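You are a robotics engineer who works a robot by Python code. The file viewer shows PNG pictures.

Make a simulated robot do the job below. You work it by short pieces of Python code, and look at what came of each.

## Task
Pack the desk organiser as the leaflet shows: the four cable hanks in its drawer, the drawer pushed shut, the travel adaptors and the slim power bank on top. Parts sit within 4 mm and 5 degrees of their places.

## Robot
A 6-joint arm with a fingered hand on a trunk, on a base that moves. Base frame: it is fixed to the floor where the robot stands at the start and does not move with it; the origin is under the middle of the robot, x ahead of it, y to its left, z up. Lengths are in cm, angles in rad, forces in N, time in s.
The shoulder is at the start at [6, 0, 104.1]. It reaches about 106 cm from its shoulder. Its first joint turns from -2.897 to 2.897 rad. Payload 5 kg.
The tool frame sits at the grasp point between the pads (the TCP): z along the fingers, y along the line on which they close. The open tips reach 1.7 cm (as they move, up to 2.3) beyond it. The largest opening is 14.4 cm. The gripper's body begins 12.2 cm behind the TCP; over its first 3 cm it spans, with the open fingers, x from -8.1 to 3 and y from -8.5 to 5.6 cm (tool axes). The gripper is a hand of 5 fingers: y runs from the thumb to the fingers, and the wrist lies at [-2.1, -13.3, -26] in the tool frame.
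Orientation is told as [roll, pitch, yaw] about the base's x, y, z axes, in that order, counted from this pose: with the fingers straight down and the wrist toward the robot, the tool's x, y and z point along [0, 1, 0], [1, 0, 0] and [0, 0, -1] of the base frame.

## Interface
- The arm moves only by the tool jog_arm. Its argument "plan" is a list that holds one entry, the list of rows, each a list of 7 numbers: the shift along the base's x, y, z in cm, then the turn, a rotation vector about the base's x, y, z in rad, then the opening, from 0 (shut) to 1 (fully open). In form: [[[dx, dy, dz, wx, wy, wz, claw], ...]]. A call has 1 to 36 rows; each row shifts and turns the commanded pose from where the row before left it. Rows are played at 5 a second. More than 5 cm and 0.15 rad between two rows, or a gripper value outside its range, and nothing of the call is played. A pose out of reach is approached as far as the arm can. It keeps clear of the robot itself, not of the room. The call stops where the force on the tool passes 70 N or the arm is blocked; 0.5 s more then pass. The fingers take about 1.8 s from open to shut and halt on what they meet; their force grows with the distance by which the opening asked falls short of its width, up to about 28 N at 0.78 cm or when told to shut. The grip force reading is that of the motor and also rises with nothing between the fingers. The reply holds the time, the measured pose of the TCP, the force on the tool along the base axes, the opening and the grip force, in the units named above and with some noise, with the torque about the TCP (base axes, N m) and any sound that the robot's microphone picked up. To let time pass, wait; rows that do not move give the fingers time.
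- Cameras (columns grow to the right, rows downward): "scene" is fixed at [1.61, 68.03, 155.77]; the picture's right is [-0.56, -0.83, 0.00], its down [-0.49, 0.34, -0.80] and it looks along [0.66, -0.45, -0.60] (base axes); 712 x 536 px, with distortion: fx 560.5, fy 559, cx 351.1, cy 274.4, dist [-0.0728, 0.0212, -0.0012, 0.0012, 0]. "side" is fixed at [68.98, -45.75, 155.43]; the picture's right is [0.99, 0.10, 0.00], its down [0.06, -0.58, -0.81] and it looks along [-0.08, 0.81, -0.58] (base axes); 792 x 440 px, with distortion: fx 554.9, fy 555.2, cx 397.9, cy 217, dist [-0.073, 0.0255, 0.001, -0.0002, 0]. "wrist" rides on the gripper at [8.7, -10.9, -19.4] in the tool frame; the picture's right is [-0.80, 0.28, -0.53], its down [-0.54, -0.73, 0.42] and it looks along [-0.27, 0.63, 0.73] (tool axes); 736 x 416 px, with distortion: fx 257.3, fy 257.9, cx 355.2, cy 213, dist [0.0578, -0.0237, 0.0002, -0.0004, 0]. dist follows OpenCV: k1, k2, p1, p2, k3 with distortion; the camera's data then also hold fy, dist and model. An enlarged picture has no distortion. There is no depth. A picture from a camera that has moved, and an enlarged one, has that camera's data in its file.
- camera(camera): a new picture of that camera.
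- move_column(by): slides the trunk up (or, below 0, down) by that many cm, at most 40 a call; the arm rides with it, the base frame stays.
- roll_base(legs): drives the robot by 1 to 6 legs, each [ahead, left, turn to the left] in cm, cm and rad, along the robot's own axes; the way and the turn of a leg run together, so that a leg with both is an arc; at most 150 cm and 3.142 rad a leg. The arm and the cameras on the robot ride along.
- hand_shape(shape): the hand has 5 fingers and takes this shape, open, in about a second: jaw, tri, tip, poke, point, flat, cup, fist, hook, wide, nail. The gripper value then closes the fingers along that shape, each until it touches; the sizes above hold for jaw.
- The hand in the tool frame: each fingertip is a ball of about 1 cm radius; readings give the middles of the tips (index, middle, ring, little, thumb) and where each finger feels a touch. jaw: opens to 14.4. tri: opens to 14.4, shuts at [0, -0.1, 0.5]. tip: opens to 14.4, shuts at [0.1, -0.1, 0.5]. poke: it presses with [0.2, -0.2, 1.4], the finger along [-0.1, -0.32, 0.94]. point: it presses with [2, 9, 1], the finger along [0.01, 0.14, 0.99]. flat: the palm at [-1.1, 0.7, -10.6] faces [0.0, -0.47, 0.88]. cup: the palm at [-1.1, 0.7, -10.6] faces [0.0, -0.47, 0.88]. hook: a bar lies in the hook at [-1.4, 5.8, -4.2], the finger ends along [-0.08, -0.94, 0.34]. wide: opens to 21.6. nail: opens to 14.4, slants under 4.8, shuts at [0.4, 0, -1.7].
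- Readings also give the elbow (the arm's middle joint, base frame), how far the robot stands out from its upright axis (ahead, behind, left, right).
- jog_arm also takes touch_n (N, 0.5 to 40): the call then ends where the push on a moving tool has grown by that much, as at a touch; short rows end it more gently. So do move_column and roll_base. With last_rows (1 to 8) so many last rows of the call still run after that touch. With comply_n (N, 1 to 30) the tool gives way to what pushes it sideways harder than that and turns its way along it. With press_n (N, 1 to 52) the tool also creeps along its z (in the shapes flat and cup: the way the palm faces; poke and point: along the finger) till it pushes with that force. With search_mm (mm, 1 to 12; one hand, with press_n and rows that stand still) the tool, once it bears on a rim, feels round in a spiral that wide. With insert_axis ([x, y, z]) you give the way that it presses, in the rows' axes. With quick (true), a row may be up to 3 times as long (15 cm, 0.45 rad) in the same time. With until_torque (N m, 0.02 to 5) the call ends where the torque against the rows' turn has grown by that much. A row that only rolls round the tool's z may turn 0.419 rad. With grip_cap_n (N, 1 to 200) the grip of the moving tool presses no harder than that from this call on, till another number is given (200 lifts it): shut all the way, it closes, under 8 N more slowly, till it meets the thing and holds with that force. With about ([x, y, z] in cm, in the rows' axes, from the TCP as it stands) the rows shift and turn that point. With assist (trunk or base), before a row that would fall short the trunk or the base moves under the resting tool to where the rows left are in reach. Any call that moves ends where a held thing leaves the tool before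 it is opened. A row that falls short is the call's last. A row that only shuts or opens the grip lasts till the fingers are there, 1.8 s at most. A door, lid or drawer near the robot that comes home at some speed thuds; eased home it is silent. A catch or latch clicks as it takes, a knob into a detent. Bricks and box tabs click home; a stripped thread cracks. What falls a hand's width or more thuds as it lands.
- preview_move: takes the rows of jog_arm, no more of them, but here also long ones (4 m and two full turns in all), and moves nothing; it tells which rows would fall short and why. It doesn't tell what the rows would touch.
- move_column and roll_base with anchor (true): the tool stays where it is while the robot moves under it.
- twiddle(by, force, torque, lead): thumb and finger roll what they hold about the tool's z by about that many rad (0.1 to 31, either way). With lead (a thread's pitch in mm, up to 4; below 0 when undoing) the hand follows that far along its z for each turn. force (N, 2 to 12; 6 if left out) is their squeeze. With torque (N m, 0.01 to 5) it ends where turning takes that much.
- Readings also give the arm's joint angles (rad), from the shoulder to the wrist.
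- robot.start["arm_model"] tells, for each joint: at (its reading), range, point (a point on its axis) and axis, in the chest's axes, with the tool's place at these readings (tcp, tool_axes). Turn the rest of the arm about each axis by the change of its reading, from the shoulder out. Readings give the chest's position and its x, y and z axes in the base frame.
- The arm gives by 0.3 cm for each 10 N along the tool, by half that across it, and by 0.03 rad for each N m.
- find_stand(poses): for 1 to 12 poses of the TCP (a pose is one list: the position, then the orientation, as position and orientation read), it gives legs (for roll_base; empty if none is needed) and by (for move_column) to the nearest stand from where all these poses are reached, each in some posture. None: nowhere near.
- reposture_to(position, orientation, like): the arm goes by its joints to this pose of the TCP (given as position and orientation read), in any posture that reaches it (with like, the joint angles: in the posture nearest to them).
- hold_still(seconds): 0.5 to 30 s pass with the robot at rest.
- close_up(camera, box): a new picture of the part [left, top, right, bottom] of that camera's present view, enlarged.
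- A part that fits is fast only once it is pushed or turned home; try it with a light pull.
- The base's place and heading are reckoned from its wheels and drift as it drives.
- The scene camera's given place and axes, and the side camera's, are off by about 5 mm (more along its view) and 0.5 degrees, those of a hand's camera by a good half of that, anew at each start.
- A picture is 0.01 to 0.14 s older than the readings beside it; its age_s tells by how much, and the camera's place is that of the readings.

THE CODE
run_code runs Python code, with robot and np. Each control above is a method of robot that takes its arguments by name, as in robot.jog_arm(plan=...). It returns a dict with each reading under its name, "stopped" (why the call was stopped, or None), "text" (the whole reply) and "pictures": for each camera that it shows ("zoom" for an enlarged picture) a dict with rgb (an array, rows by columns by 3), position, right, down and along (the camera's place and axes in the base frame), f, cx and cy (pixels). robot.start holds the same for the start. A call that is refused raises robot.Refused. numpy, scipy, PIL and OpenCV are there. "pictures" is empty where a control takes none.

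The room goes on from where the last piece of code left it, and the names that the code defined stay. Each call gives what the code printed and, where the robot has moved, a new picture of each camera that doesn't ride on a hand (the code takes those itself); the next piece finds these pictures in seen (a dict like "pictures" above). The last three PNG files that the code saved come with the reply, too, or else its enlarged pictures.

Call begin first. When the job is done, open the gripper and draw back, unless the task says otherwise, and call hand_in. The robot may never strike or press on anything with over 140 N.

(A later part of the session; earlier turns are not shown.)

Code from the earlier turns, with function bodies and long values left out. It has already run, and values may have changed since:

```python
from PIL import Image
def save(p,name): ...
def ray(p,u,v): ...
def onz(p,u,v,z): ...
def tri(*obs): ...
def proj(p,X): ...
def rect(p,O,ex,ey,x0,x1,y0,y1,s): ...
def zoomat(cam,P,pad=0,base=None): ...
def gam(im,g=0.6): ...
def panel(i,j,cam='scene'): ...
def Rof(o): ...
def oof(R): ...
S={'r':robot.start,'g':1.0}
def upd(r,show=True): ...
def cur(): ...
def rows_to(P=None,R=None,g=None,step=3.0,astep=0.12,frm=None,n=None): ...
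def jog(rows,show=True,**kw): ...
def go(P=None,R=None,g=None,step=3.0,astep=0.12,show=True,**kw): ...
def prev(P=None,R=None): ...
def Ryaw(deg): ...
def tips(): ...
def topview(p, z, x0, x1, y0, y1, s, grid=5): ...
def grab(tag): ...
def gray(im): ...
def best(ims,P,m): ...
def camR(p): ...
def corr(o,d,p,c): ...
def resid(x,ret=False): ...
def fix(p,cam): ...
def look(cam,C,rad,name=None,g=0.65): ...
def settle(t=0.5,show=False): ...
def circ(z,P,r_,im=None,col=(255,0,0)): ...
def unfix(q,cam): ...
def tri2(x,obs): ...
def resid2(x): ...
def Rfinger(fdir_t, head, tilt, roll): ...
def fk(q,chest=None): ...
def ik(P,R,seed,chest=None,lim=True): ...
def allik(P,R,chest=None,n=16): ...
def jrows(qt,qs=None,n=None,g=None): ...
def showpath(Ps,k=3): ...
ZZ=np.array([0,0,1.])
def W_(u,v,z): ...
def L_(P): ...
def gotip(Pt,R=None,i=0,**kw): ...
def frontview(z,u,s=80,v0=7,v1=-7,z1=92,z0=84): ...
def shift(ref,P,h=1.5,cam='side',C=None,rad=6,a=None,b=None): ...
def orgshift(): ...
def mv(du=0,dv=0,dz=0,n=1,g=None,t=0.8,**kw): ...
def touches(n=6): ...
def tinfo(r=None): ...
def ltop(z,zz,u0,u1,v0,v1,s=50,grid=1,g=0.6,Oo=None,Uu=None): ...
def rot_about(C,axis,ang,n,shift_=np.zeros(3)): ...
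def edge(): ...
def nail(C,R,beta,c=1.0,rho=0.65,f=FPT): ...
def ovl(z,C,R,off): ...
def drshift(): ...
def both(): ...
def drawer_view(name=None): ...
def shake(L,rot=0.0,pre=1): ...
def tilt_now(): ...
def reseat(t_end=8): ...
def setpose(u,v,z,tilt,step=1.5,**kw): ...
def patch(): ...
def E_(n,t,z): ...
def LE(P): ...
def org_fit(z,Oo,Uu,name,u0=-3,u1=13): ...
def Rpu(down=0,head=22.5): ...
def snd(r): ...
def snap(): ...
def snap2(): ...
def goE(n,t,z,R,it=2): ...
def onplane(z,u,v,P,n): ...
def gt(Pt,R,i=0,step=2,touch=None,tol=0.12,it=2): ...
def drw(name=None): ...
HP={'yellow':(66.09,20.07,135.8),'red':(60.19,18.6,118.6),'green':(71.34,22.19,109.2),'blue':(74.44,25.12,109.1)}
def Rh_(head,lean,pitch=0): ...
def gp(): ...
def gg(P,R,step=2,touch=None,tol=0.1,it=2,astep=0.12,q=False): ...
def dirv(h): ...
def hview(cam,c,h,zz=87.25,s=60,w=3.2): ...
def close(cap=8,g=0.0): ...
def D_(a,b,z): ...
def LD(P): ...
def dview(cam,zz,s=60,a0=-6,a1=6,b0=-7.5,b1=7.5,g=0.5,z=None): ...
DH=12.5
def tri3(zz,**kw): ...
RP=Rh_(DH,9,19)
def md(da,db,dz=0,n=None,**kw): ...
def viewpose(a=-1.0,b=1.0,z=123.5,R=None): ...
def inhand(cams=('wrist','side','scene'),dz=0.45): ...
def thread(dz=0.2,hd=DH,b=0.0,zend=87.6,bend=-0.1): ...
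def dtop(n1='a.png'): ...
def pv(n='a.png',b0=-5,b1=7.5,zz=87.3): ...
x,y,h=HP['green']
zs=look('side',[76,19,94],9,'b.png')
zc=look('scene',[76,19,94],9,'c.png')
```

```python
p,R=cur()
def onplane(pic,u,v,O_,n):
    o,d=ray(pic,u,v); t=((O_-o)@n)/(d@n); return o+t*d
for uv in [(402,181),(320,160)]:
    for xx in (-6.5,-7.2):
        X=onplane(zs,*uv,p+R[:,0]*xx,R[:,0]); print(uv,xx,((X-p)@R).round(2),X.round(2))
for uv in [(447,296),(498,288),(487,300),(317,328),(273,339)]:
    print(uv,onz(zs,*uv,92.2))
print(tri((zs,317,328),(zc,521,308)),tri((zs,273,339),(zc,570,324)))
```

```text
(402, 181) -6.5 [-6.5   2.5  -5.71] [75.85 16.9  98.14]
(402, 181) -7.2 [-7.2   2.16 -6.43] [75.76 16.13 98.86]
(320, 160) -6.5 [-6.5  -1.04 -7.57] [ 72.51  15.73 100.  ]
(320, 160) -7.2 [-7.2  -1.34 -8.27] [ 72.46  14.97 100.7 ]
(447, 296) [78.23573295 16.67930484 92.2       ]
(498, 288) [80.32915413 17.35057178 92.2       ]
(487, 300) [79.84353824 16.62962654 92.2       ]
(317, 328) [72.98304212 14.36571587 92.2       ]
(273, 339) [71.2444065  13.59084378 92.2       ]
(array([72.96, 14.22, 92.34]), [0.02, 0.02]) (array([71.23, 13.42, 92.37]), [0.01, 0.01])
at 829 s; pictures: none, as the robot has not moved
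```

```python
Hc=np.array([x,y,0])-0.12*dirv(h)-0.05*dirv(h+90)
def H_(a,b,z): return Hc+a*dirv(h)+b*dirv(h+90)+z*ZZ
def LH(P): P=np.array(P); return np.stack([(P-Hc)@dirv(h),(P-Hc)@dirv(h+90),P[...,2]],-1).round(2)
RG=Rh_(h,6)
gg(H_(0,0.3,89),RG,step=1,touch=1.5,it=2)
st=gg(H_(0,0.3,87.6),RG,step=0.3,touch=1.2,it=1)
print(LH(tips()[[0,4]]),S['r'].get('touch'))
z=look('scene',H_(0,-1,88),6,'a.png'); z=look('wrist',H_(0,-1,87.5),6,'b.png'); z=look('side',[75,19,91],8,'c.png')
```

```text
gp [71.06 21.96 89.04] local [  5.88 -21.67  89.04] F [-0.18, -0.07, 0.09] w 2.56
gp [71.21 22.16 87.54] local [  6.07 -21.5   87.54] F [-0.18, 0.41, 0.11] w 2.56
[[ 0.2  -2.14 87.52]
 [ 0.11  2.65 87.49]] None
at 834 s; pictures: scene, side, a.png, b.png, c.png
```

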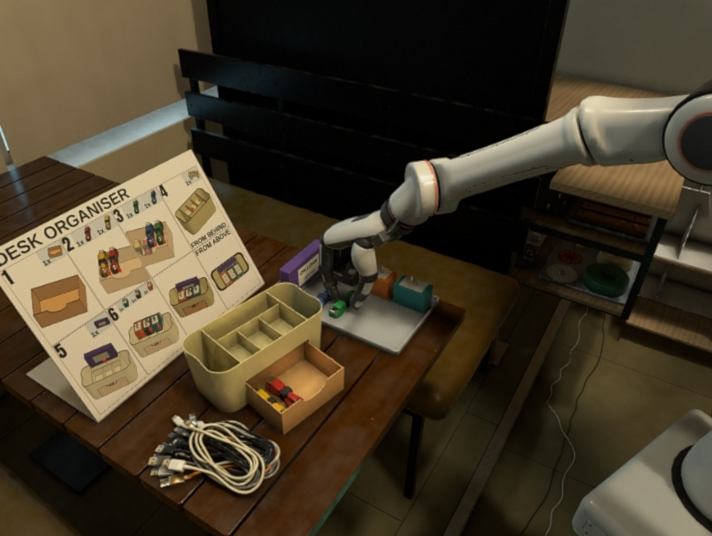

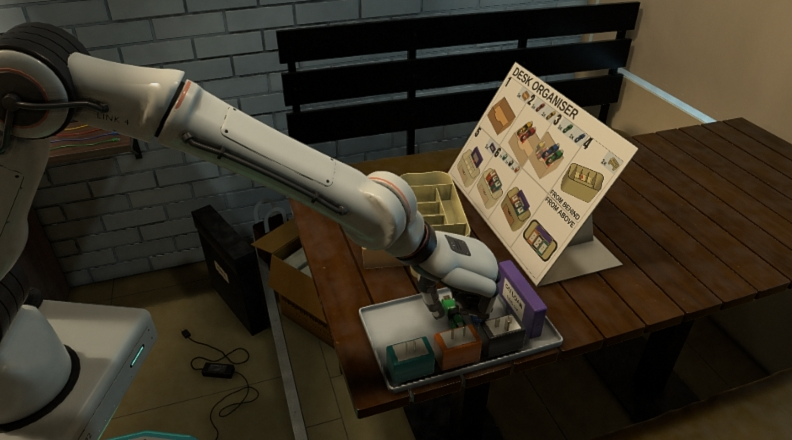

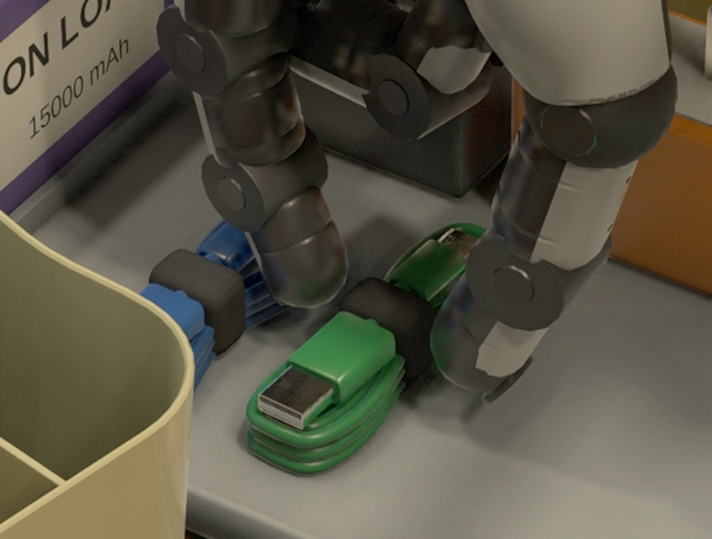

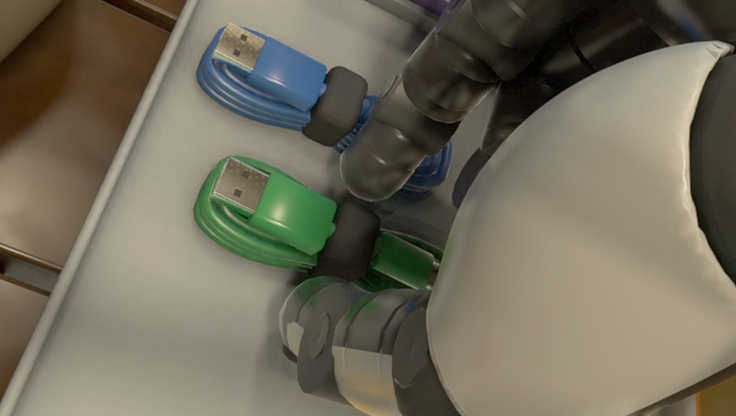

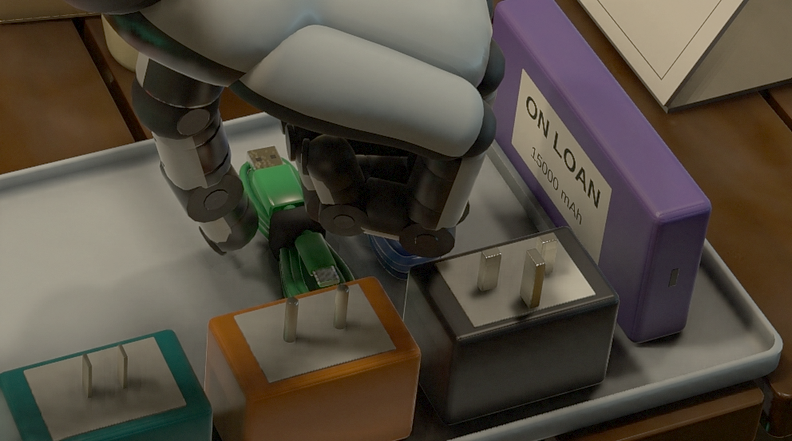

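```python
def mh(da,db,dz=0,n=None,**kw):
    d=da*dirv(h)+db*dirv(h+90)+dz*ZZ; n=n or max(1,int(np.ceil(np.linalg.norm(d)/0.2)))
    r=jog([[*map(float,d/n),0,0,0,S['g']]]*n,show=False,**kw); st=r['stopped']; r=settle()
    print('gp',LH(gp()),r['mean force'],r.get('touch'),st); return st
mh(-0.15,0); mh(0,1.1); mh(0,-0.22); mh(0,0,-0.52,touch_n=1.2)
z=look('wrist',H_(0,0,87.5),6,'a.png')
close(); print(LH(gp()))
jog([[0,0,0.5,0,0,0,0]]*3+[[0,0,1.5,0,0,0,0]]*4,show=False); r=settle(); print(r['width'],r['mean force'])
Image.fromarray(inhand()).save('b.png')
z=look('scene',gp(),6,'c.png')
```

```text
gp [ 0.1   0.18 87.48] [0.17, 0.28, -0.1] None None
gp [-0.04  1.22 87.58] [0.52, 0.06, -0.19] None None
gp [ 0.26  1.04 87.57] [0.08, 0.37, -0.13] None None
gp [ 0.05  1.16 86.94] [-0.74, -0.06, -0.31] None None
w 1.47 gf 7.2 F [0.02, 0.18, -0.44] touch [[0.15, 0.79, 0.69], None, None, None, [0.06, -1.18, 0.36]] ft [0.16, 1.54, 0.64] [0.07, -2.07, 0.41]
[ 0.06  1.15 86.93]
1.53 [0.03, 0.1, -0.58]
at 844 s; pictures: scene, side, a.png, b.png, c.png
```

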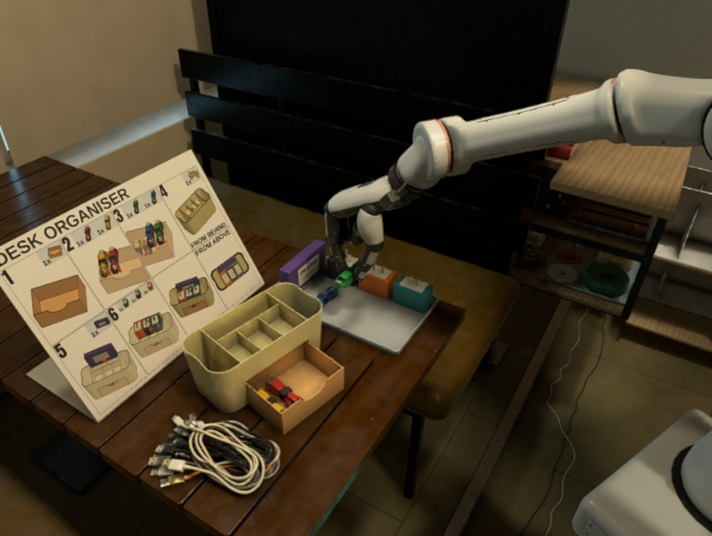

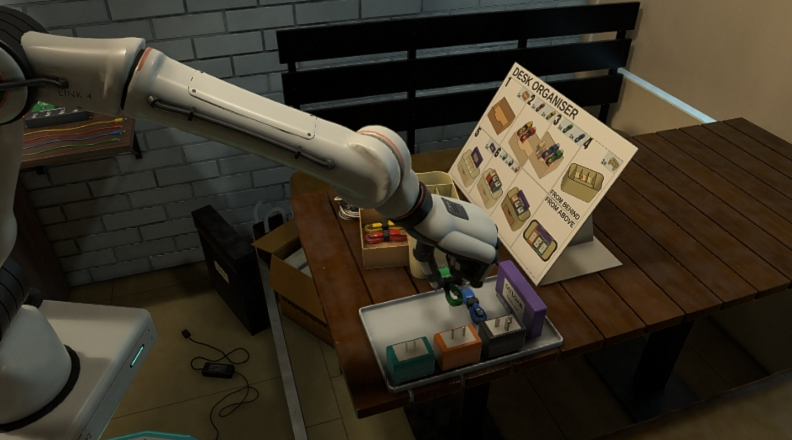

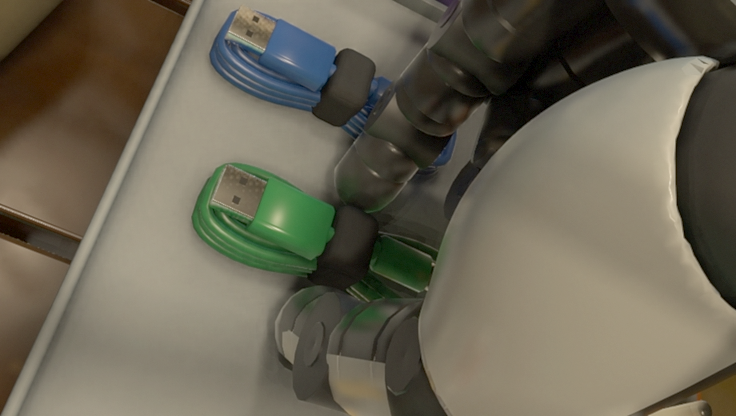

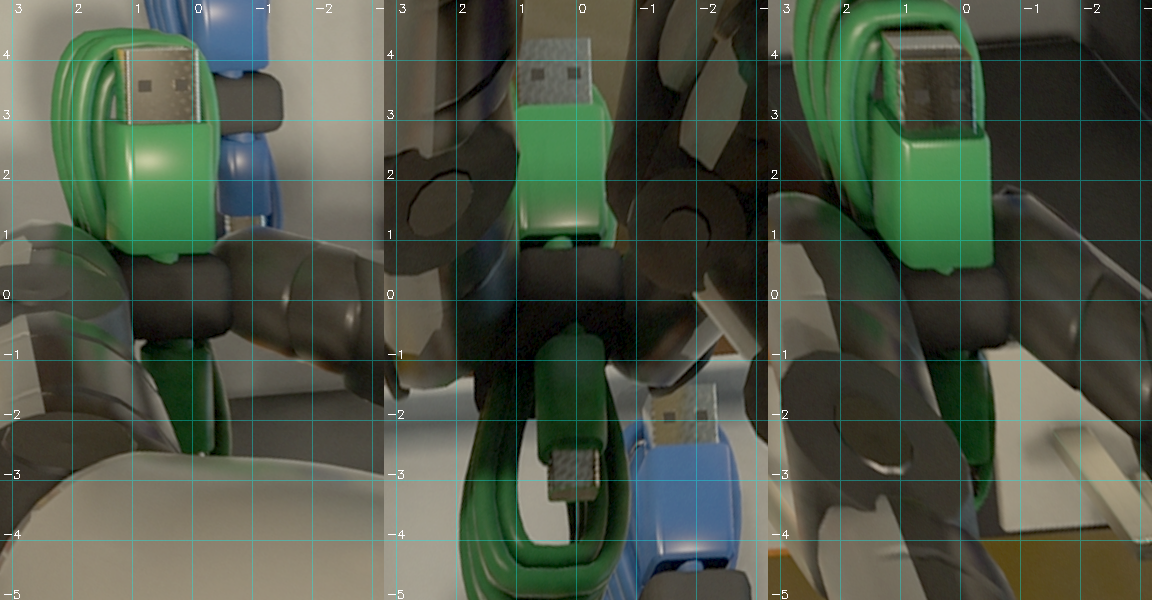

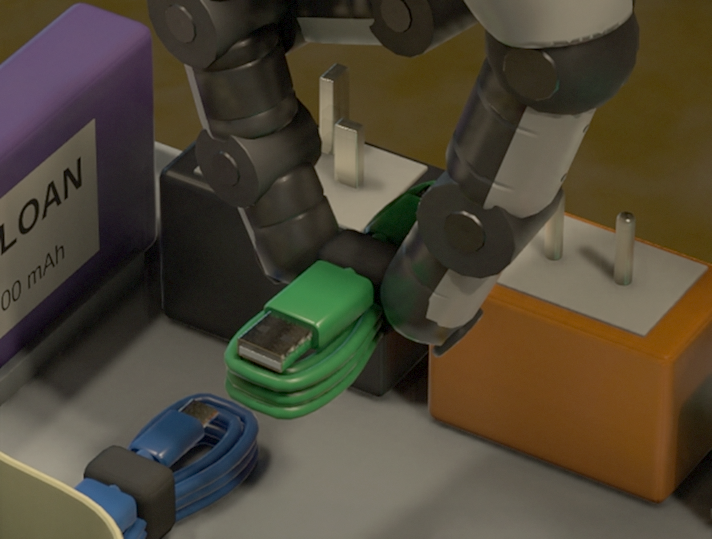

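```python
g0=gp(); hd=DH-2
gg(np.array([g0[0]-1,g0[1],102]),Rh_(h,6),step=2.5,it=1)
gg(D_(-3,-7,102),Rh_(50,4),step=2.5,it=1)
gg(D_(-1.6,-0.3,99),Rh_(hd,-3),step=2,it=1)
gg(D_(-1.45,-0.3,93),Rh_(hd,-3),step=1.2,touch=2,it=2)
print(LD(gp()),S['r']['width'],S['r']['fingertips'])
z=look('side',D_(-1,0,91),9,'a.png')
z=look('scene',D_(-1,0,91),8,'b.png')
```

```text
gp [ 69.27  22.   102.18] local [  4.14 -21.25 102.18] F [-0.24, -0.18, -0.46] w 1.53
gp [ 56.35  33.48 101.89] local [ -6.04  -7.28 101.89] F [-0.12, 0.01, -0.49] w 1.53
gp [56.07 40.98 99.17] local [-4.72  0.11 99.17] F [0.12, -0.18, -0.3] w 1.53
gp [56.3  40.54 93.04] local [-4.58 -0.38 93.04] F [0.39, -0.03, -0.4] w 1.43
[-1.47 -0.49 93.04] 1.43 [[0.16, 1.54, 0.64], [-1.22, -0.37, -8.28], [-3.53, -0.66, -9.33], [-5.2, -0.81, -9.98], [0.16, -2.04, 0.4]]
at 856 s; pictures: scene, side, a.png, b.png
```

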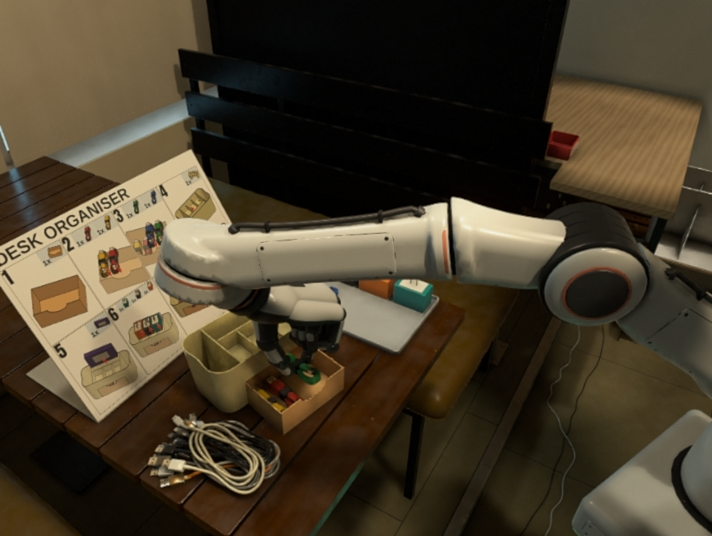

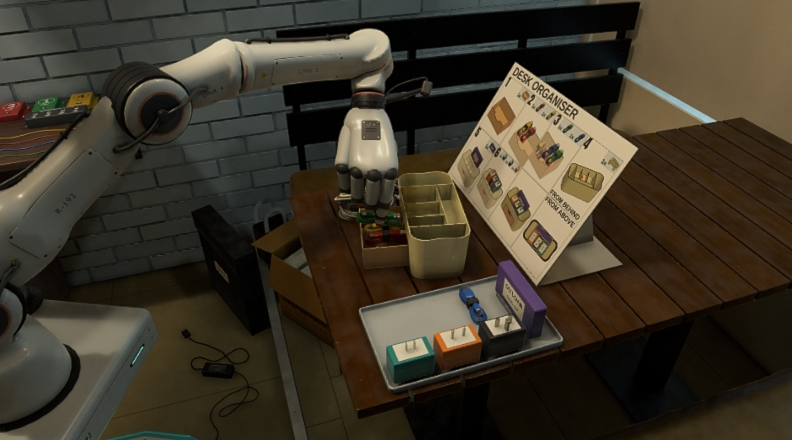

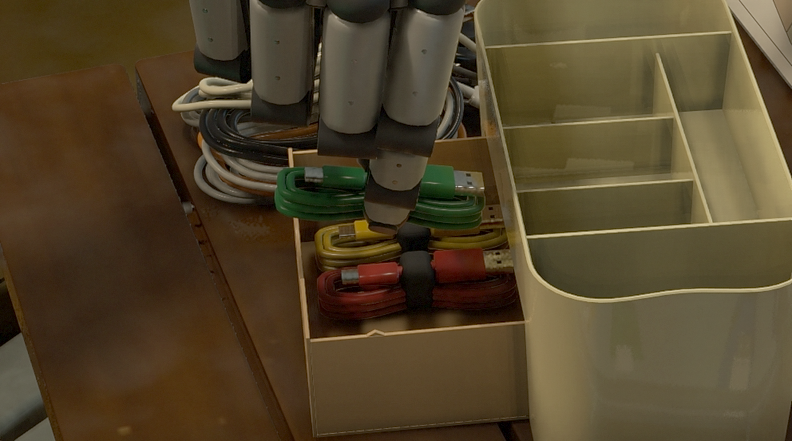

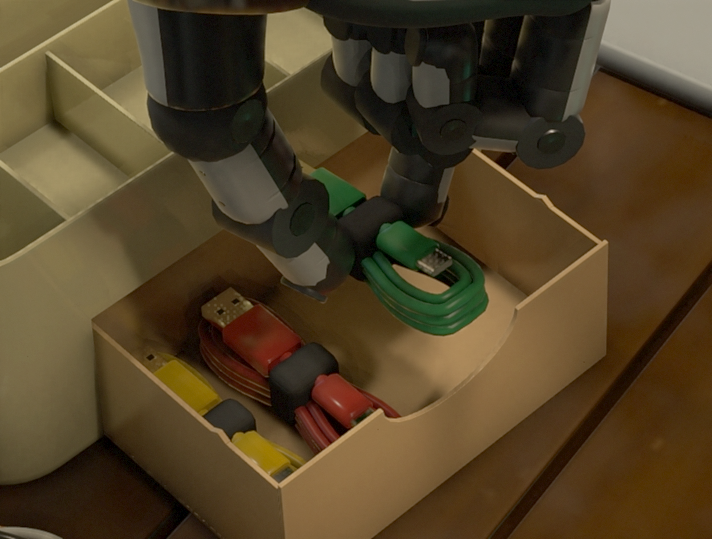

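```python
def thread2(hd,L,boff=0.28,bend=-1.65,aend=0.1,zend=88.75):
    way=[((-1.15,-boff,90.5),L-9,0.6),((-0.25,-boff,90.05),L-8,0.4),((0,-1.0,89.8),L-4,0.5),((aend,bend,89.4),L,0.5),((aend,bend,zend),L,0.3)]
    for k,(P,ln,stp) in enumerate(way):
        st=gg(D_(*P),Rh_(hd,ln),step=stp,touch=1.3,it=2 if k==4 else 1,astep=0.04,q=True); print(LD(gp()),S['r']['mean force'])
        if st: break
    print(S['r']['width'],S['r'].get('touch')); return st
thread2(hd,6)
z=look('side',D_(-1,0,89),8,'a.png')
z=look('scene',D_(-1,0,88),7,'b.png')
Image.fromarray(dview('wrist',89.2,s=60,a0=-5,a1=5)).save('c.png')
```

```text
[-1.42 -0.16 90.51] [-0.32, -0.25, -0.3]
[-0.2  -0.2  90.16] [-0.29, 0.02, -0.32]
[-0.13 -1.18 89.73] [0.23, -0.12, -0.28]
[ 0.37 -1.46 89.4 ] [0.04, 0.35, -0.09]
[ 0.07 -1.71 88.76] [-0.08, 0.03, -0.25]
1.42 [[0.12, 0.78, 0.55], None, None, None, [0.07, -1.13, 0.4]]
at 865 s; pictures: scene, side, a.png, b.png, c.png
```

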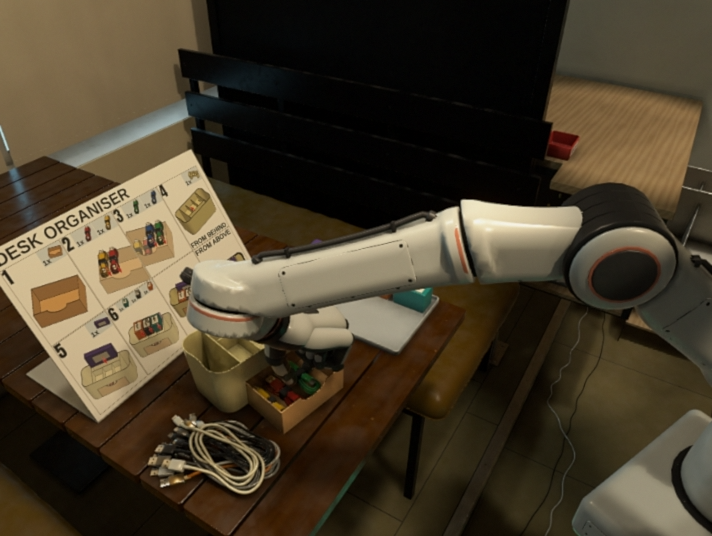

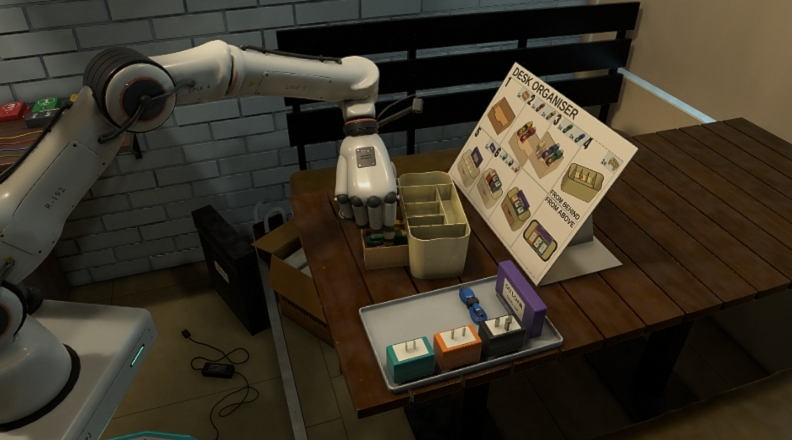

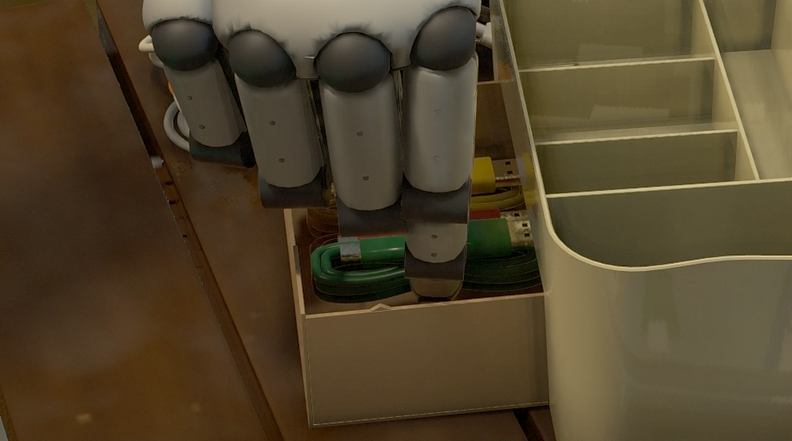

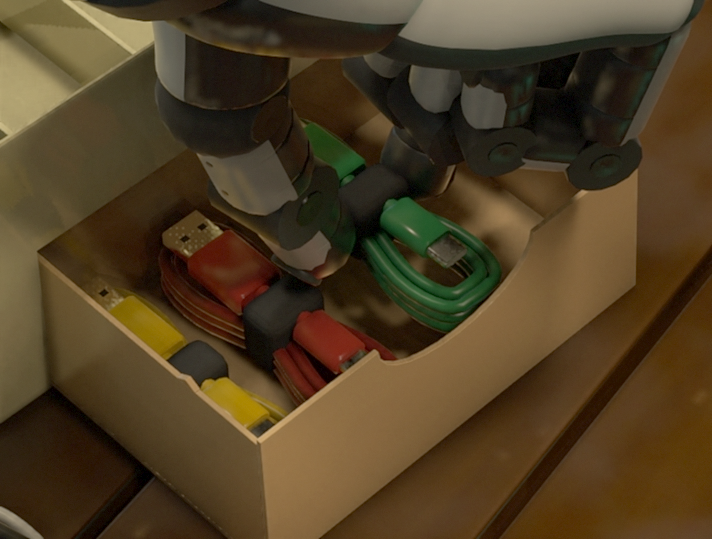

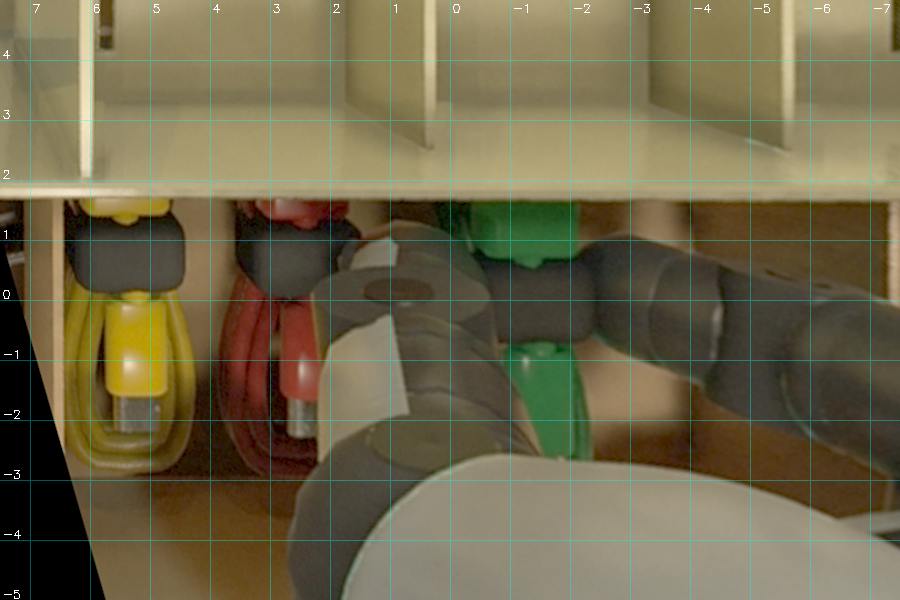

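```python
Image.fromarray(np.hstack([dview(c,90.25,s=55,a0=-6,a1=5) for c in ('side','scene')])).save('a.png')
z=look('wrist',D_(0,-5,90),5,'b.png')
r=settle(1.0); print(r['mean force'],r['wrist_torque'],r.get('touch'),LD(gp()))
```

```text
[0.0, -0.16, -0.47] [-0.01, 0.02, 0.01] [[0.2, 0.86, 0.65], None, None, None, [0.16, -1.11, 0.36]] [ 0.07 -1.71 88.75]
at 866 s; pictures: scene, side, a.png, b.png
```

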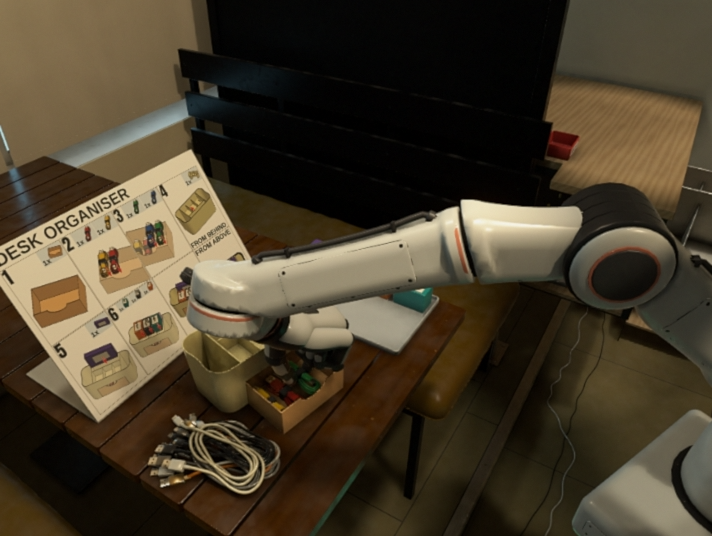

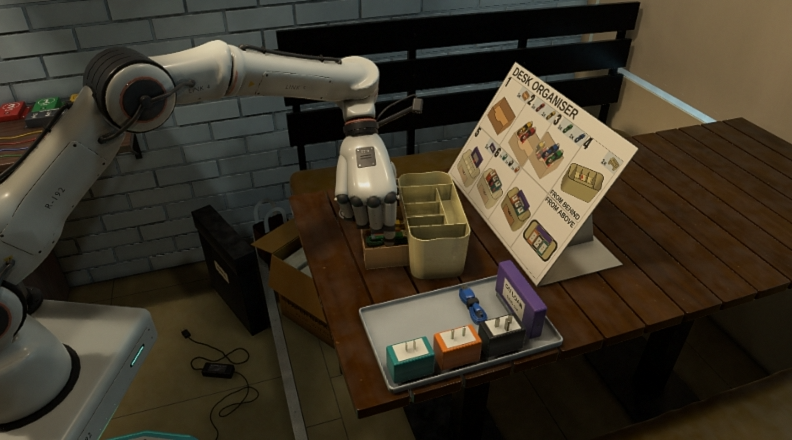

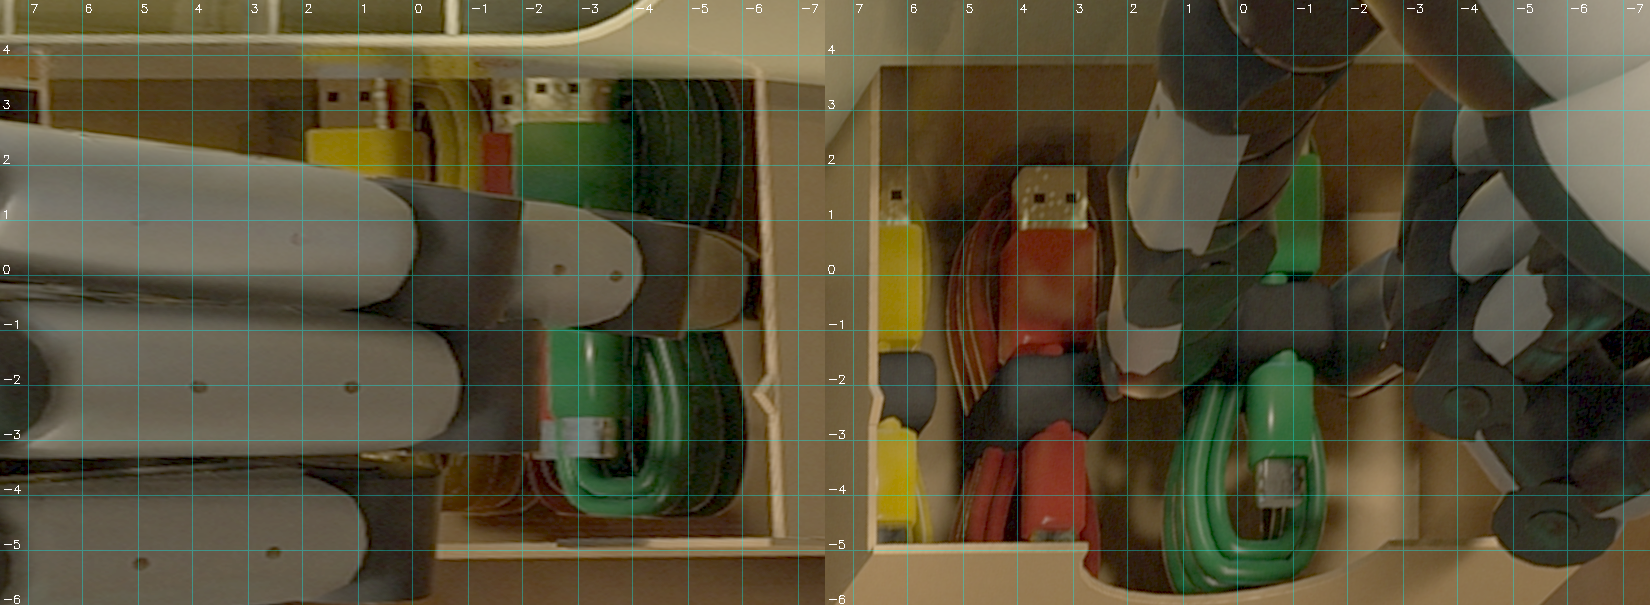

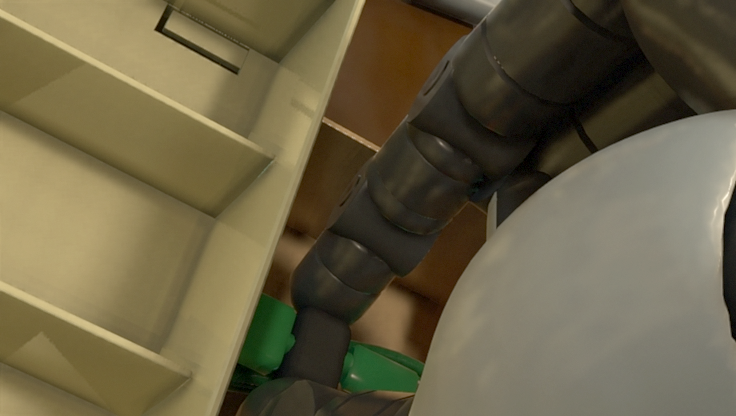

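```python
md(0.12,0.05,-0.08)
r=jog([[0,0,0,0,0,0,0.14]],show=False); r=jog([[0,0,0,0,0,0,0.18]],show=False); r=settle(0.6); print(r['width'],r['mean force'],r.get('touch'),snd(r))
z=look('scene',D_(-1,0,88),7,'b.png')
a_,b_,_=LD(gp())
st=gg(D_(a_-0.2,b_,93.0),Rh_(DH,8),step=1.2,it=1)
st=gg(D_(-3,2.0,101.0),Rh_(DH,10),step=2,it=1)
go(g=1.0,show=False); jog([[0,0,0,0,0,0,1.0]]*3,show=False); settle()
viewpose(); dtop()
```

```text
idx [ 0.43 -3.26 88.33] gp [ 0.25 -1.65 88.56] [-0.39, 0.05, -0.12] [[0.19, 0.86, 0.59], None, None, None, [0.1, -1.13, 0.32]] None
2.67 [-0.37, 0.03, 0.17] None None
gp [57.9  39.51 93.07] local [-3.24 -1.72 93.07] F [0.34, -0.3, -0.38] w 2.67
gp [ 54.38  42.66 101.09] local [ -6.01   2.11 101.09] F [0.02, 0.07, -0.16] w 2.67
[[ -6.5   -9.92  97.4 ]
 [ -8.78  -4.02 106.59]
 [-11.17  -3.8  107.41]
 [-12.98  -3.85 108.2 ]
 [ -6.42   5.51 102.89]]
at 883 s; pictures: scene, side, b.png, a.png
```

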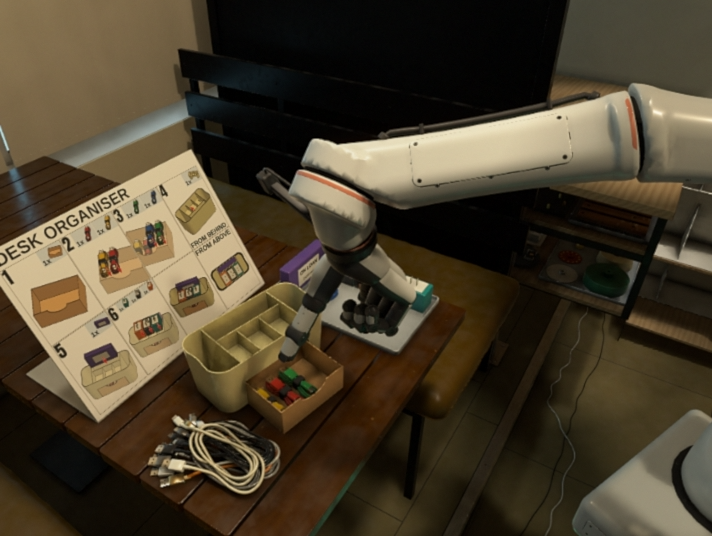

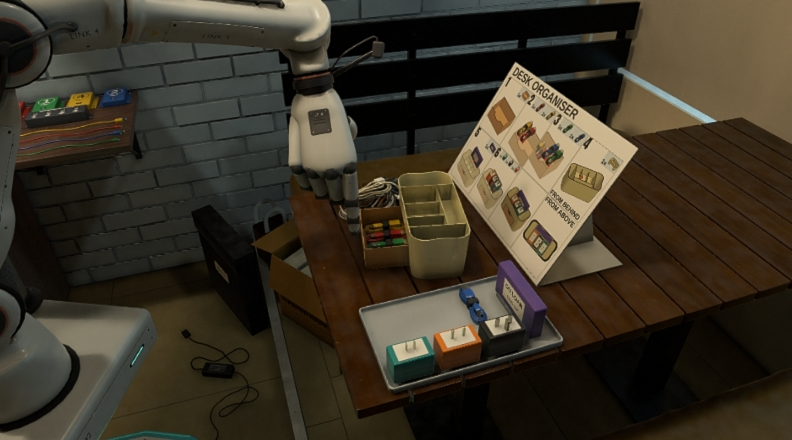

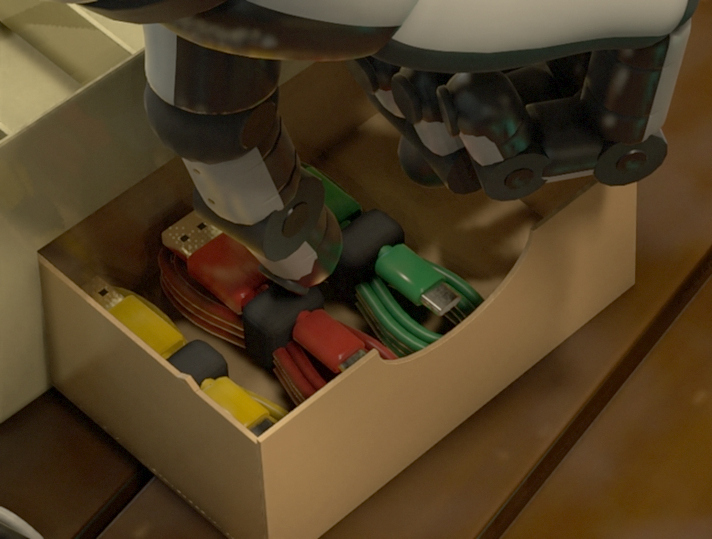

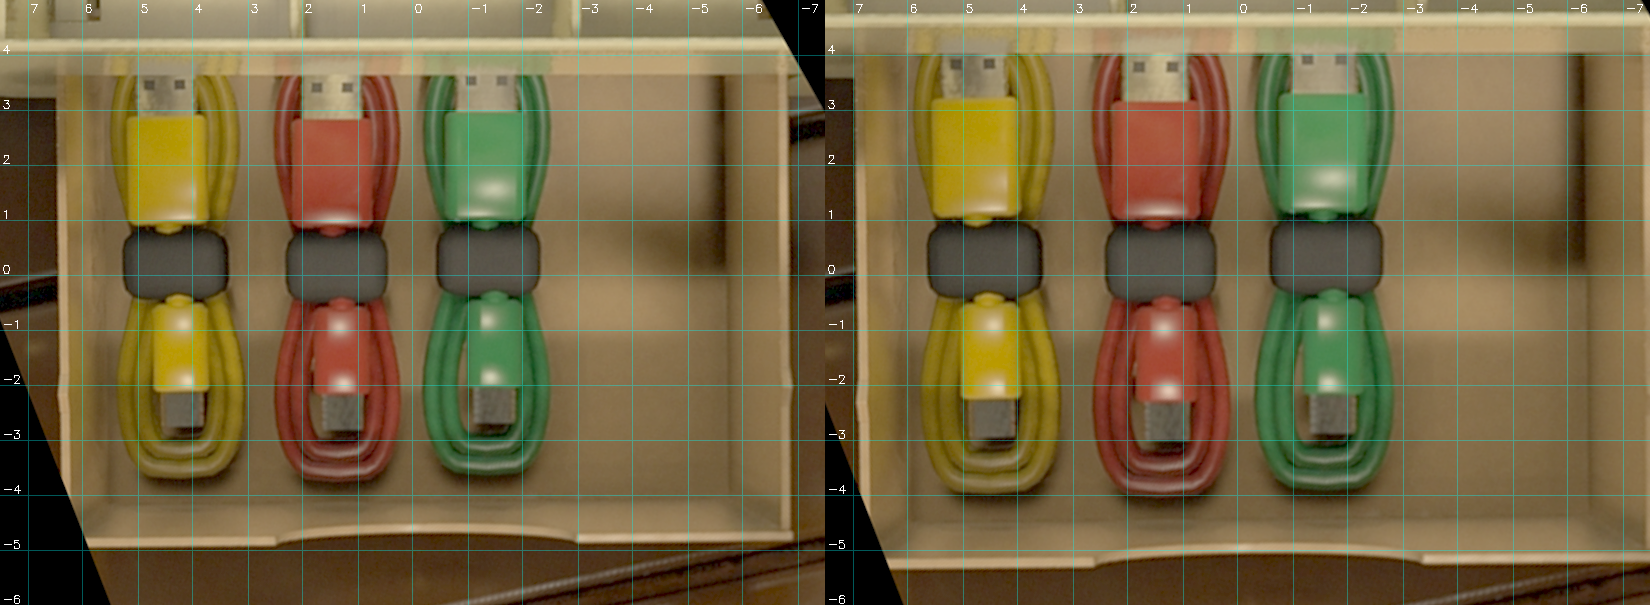

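```python
Dc=D_(0.2,-0.05,0); DH=12.9; RP=Rh_(DH,9,19)
gt(D_(-0.5,-1.2,96),RP,0,step=2,it=1)
gt(D_(0.08,-1.15,89.0),RP,0,step=1.2,touch=2,it=2)
def down_touch(f=0.6,step=0.08,n=14):
    for k in range(n):
        jog([[0,0,-step,0,0,0,S['g']]],show=False); r=settle(0.6)
        if r['mean force'][2]>f or (r.get('touch') and r['touch'][0] is not None): break
    print('idx',LD(tips()[0]),r['mean force'],r.get('touch'))
down_touch()
pv('a.png',-7.5,5)
```

```text
tip [-3.47 -1.35 96.24] [-0.21, 0.13, 0.32]
tip [-2.9  -1.02 89.  ] [0.15, -0.04, -0.14]
idx [ 0.05 -1.21 88.3 ] [0.09, 0.12, 0.91] [[-0.55, 8.9, 1.16], None, None, None, None]
at 907 s; pictures: scene, side, a.png
```

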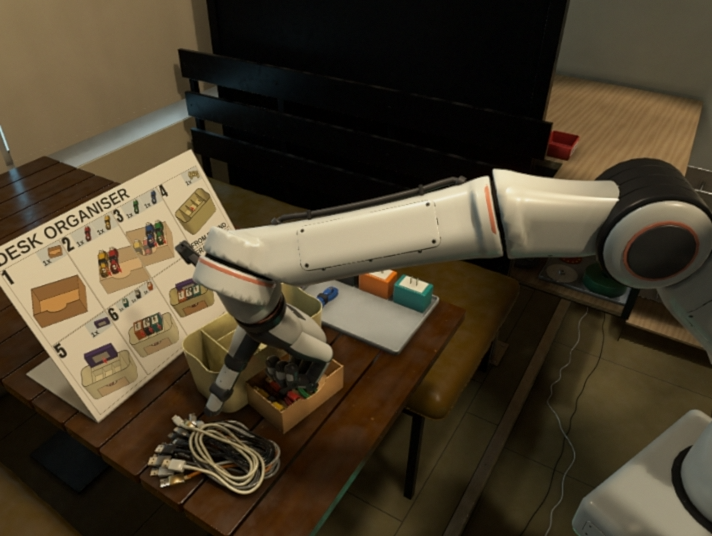

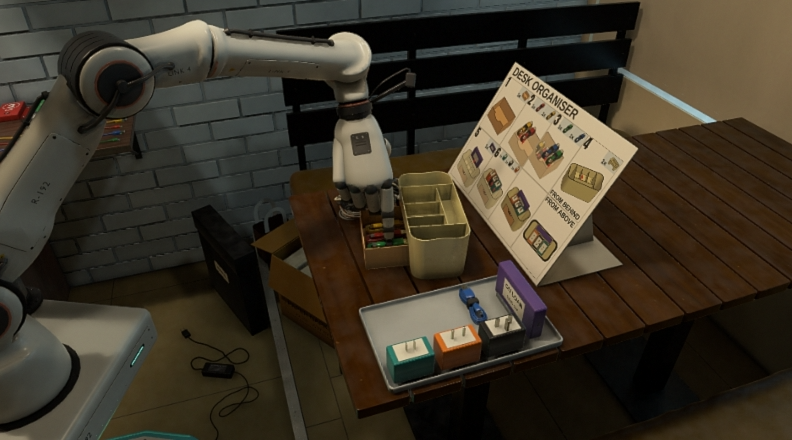

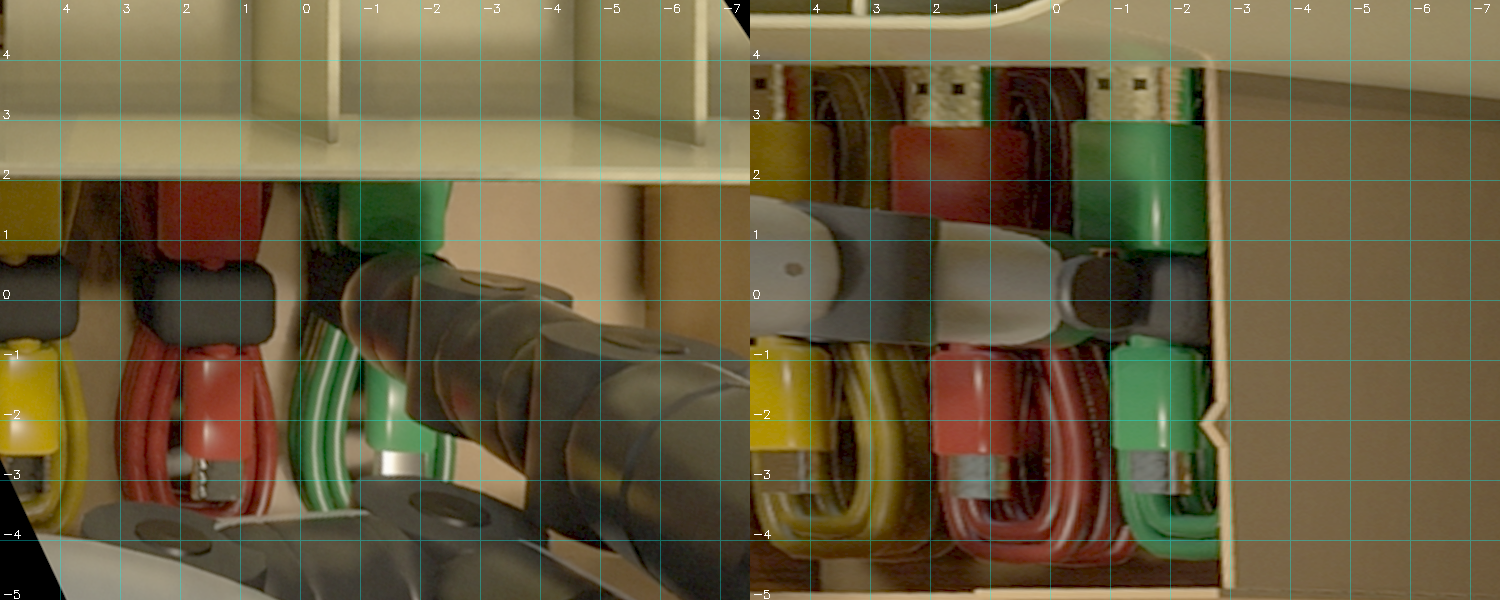

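```python
md(0,-1.3,-0.03)
pv('a.png',-7.5,5)
```

```text
idx [ 0.1  -2.47 88.21] gp [ 0.16  5.29 90.83] [-0.31, 0.0, 0.98] [[-0.49, 8.82, 1.15], None, None, None, None] None
at 913 s; pictures: scene, side, a.png
```

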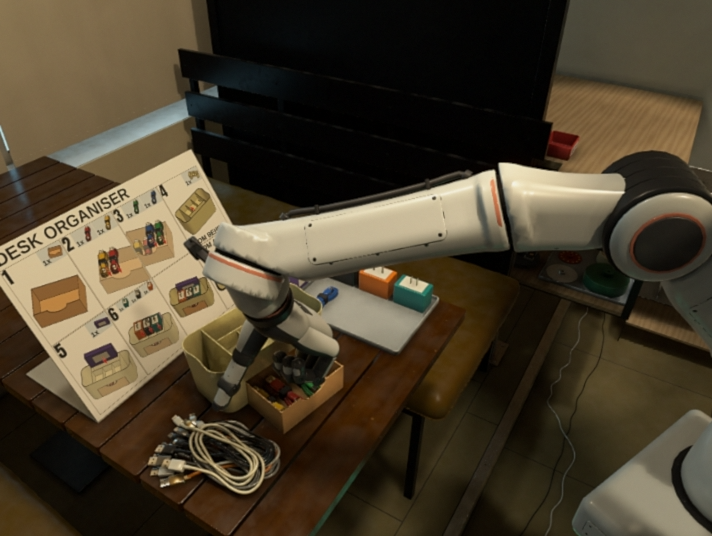

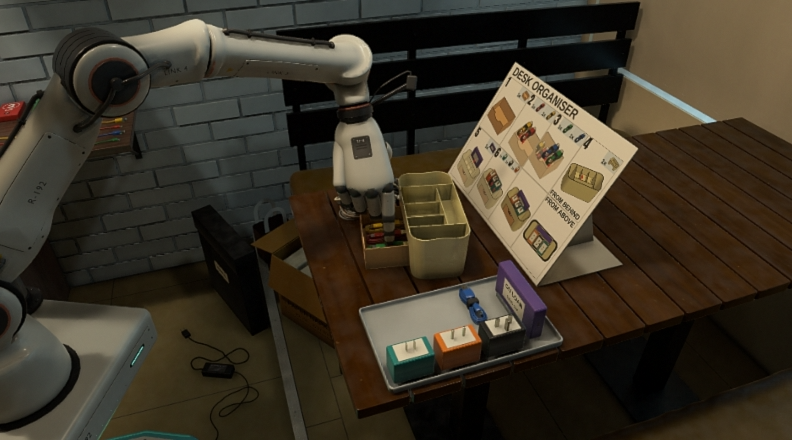

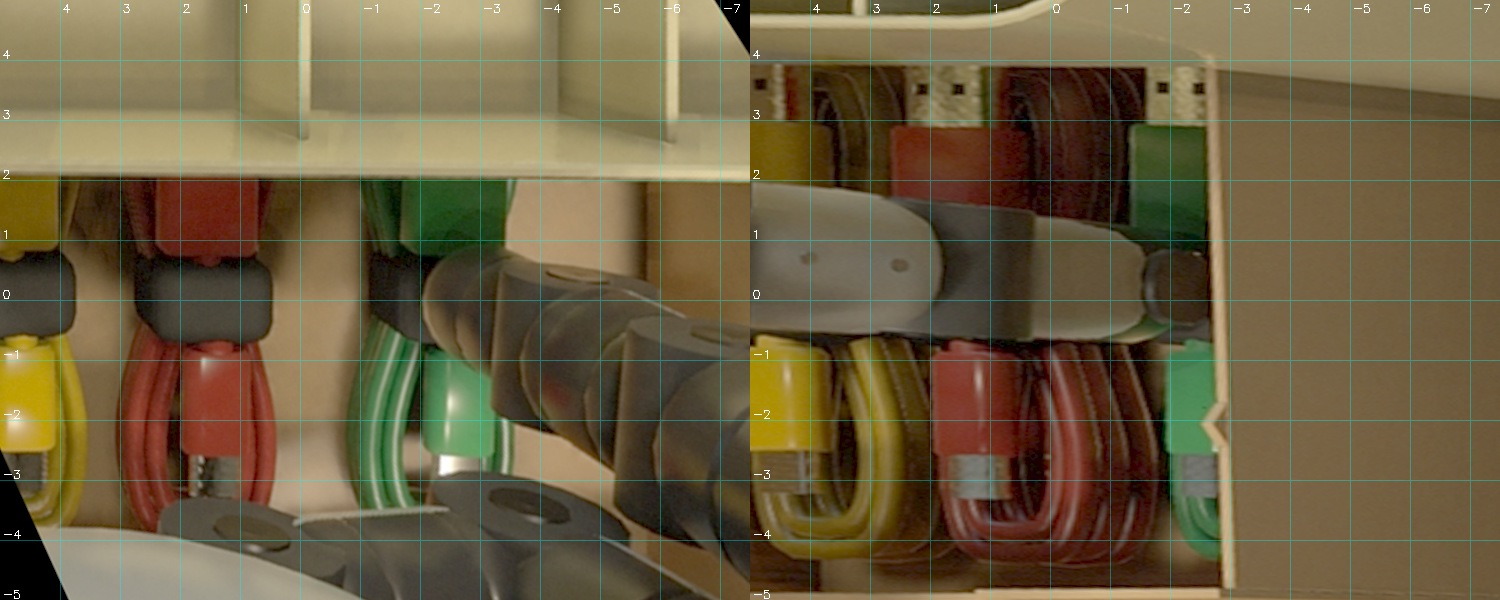

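```python
md(0,-1.2,-0.0)
pv('a.png',-7.5,5)
```

```text
idx [ 0.26 -3.64 88.42] gp [ 0.29  4.08 90.85] [-0.28, -0.19, 0.68] [[-0.66, 8.97, 1.0], None, None, None, None] None
at 919 s; pictures: scene, side, a.png
```

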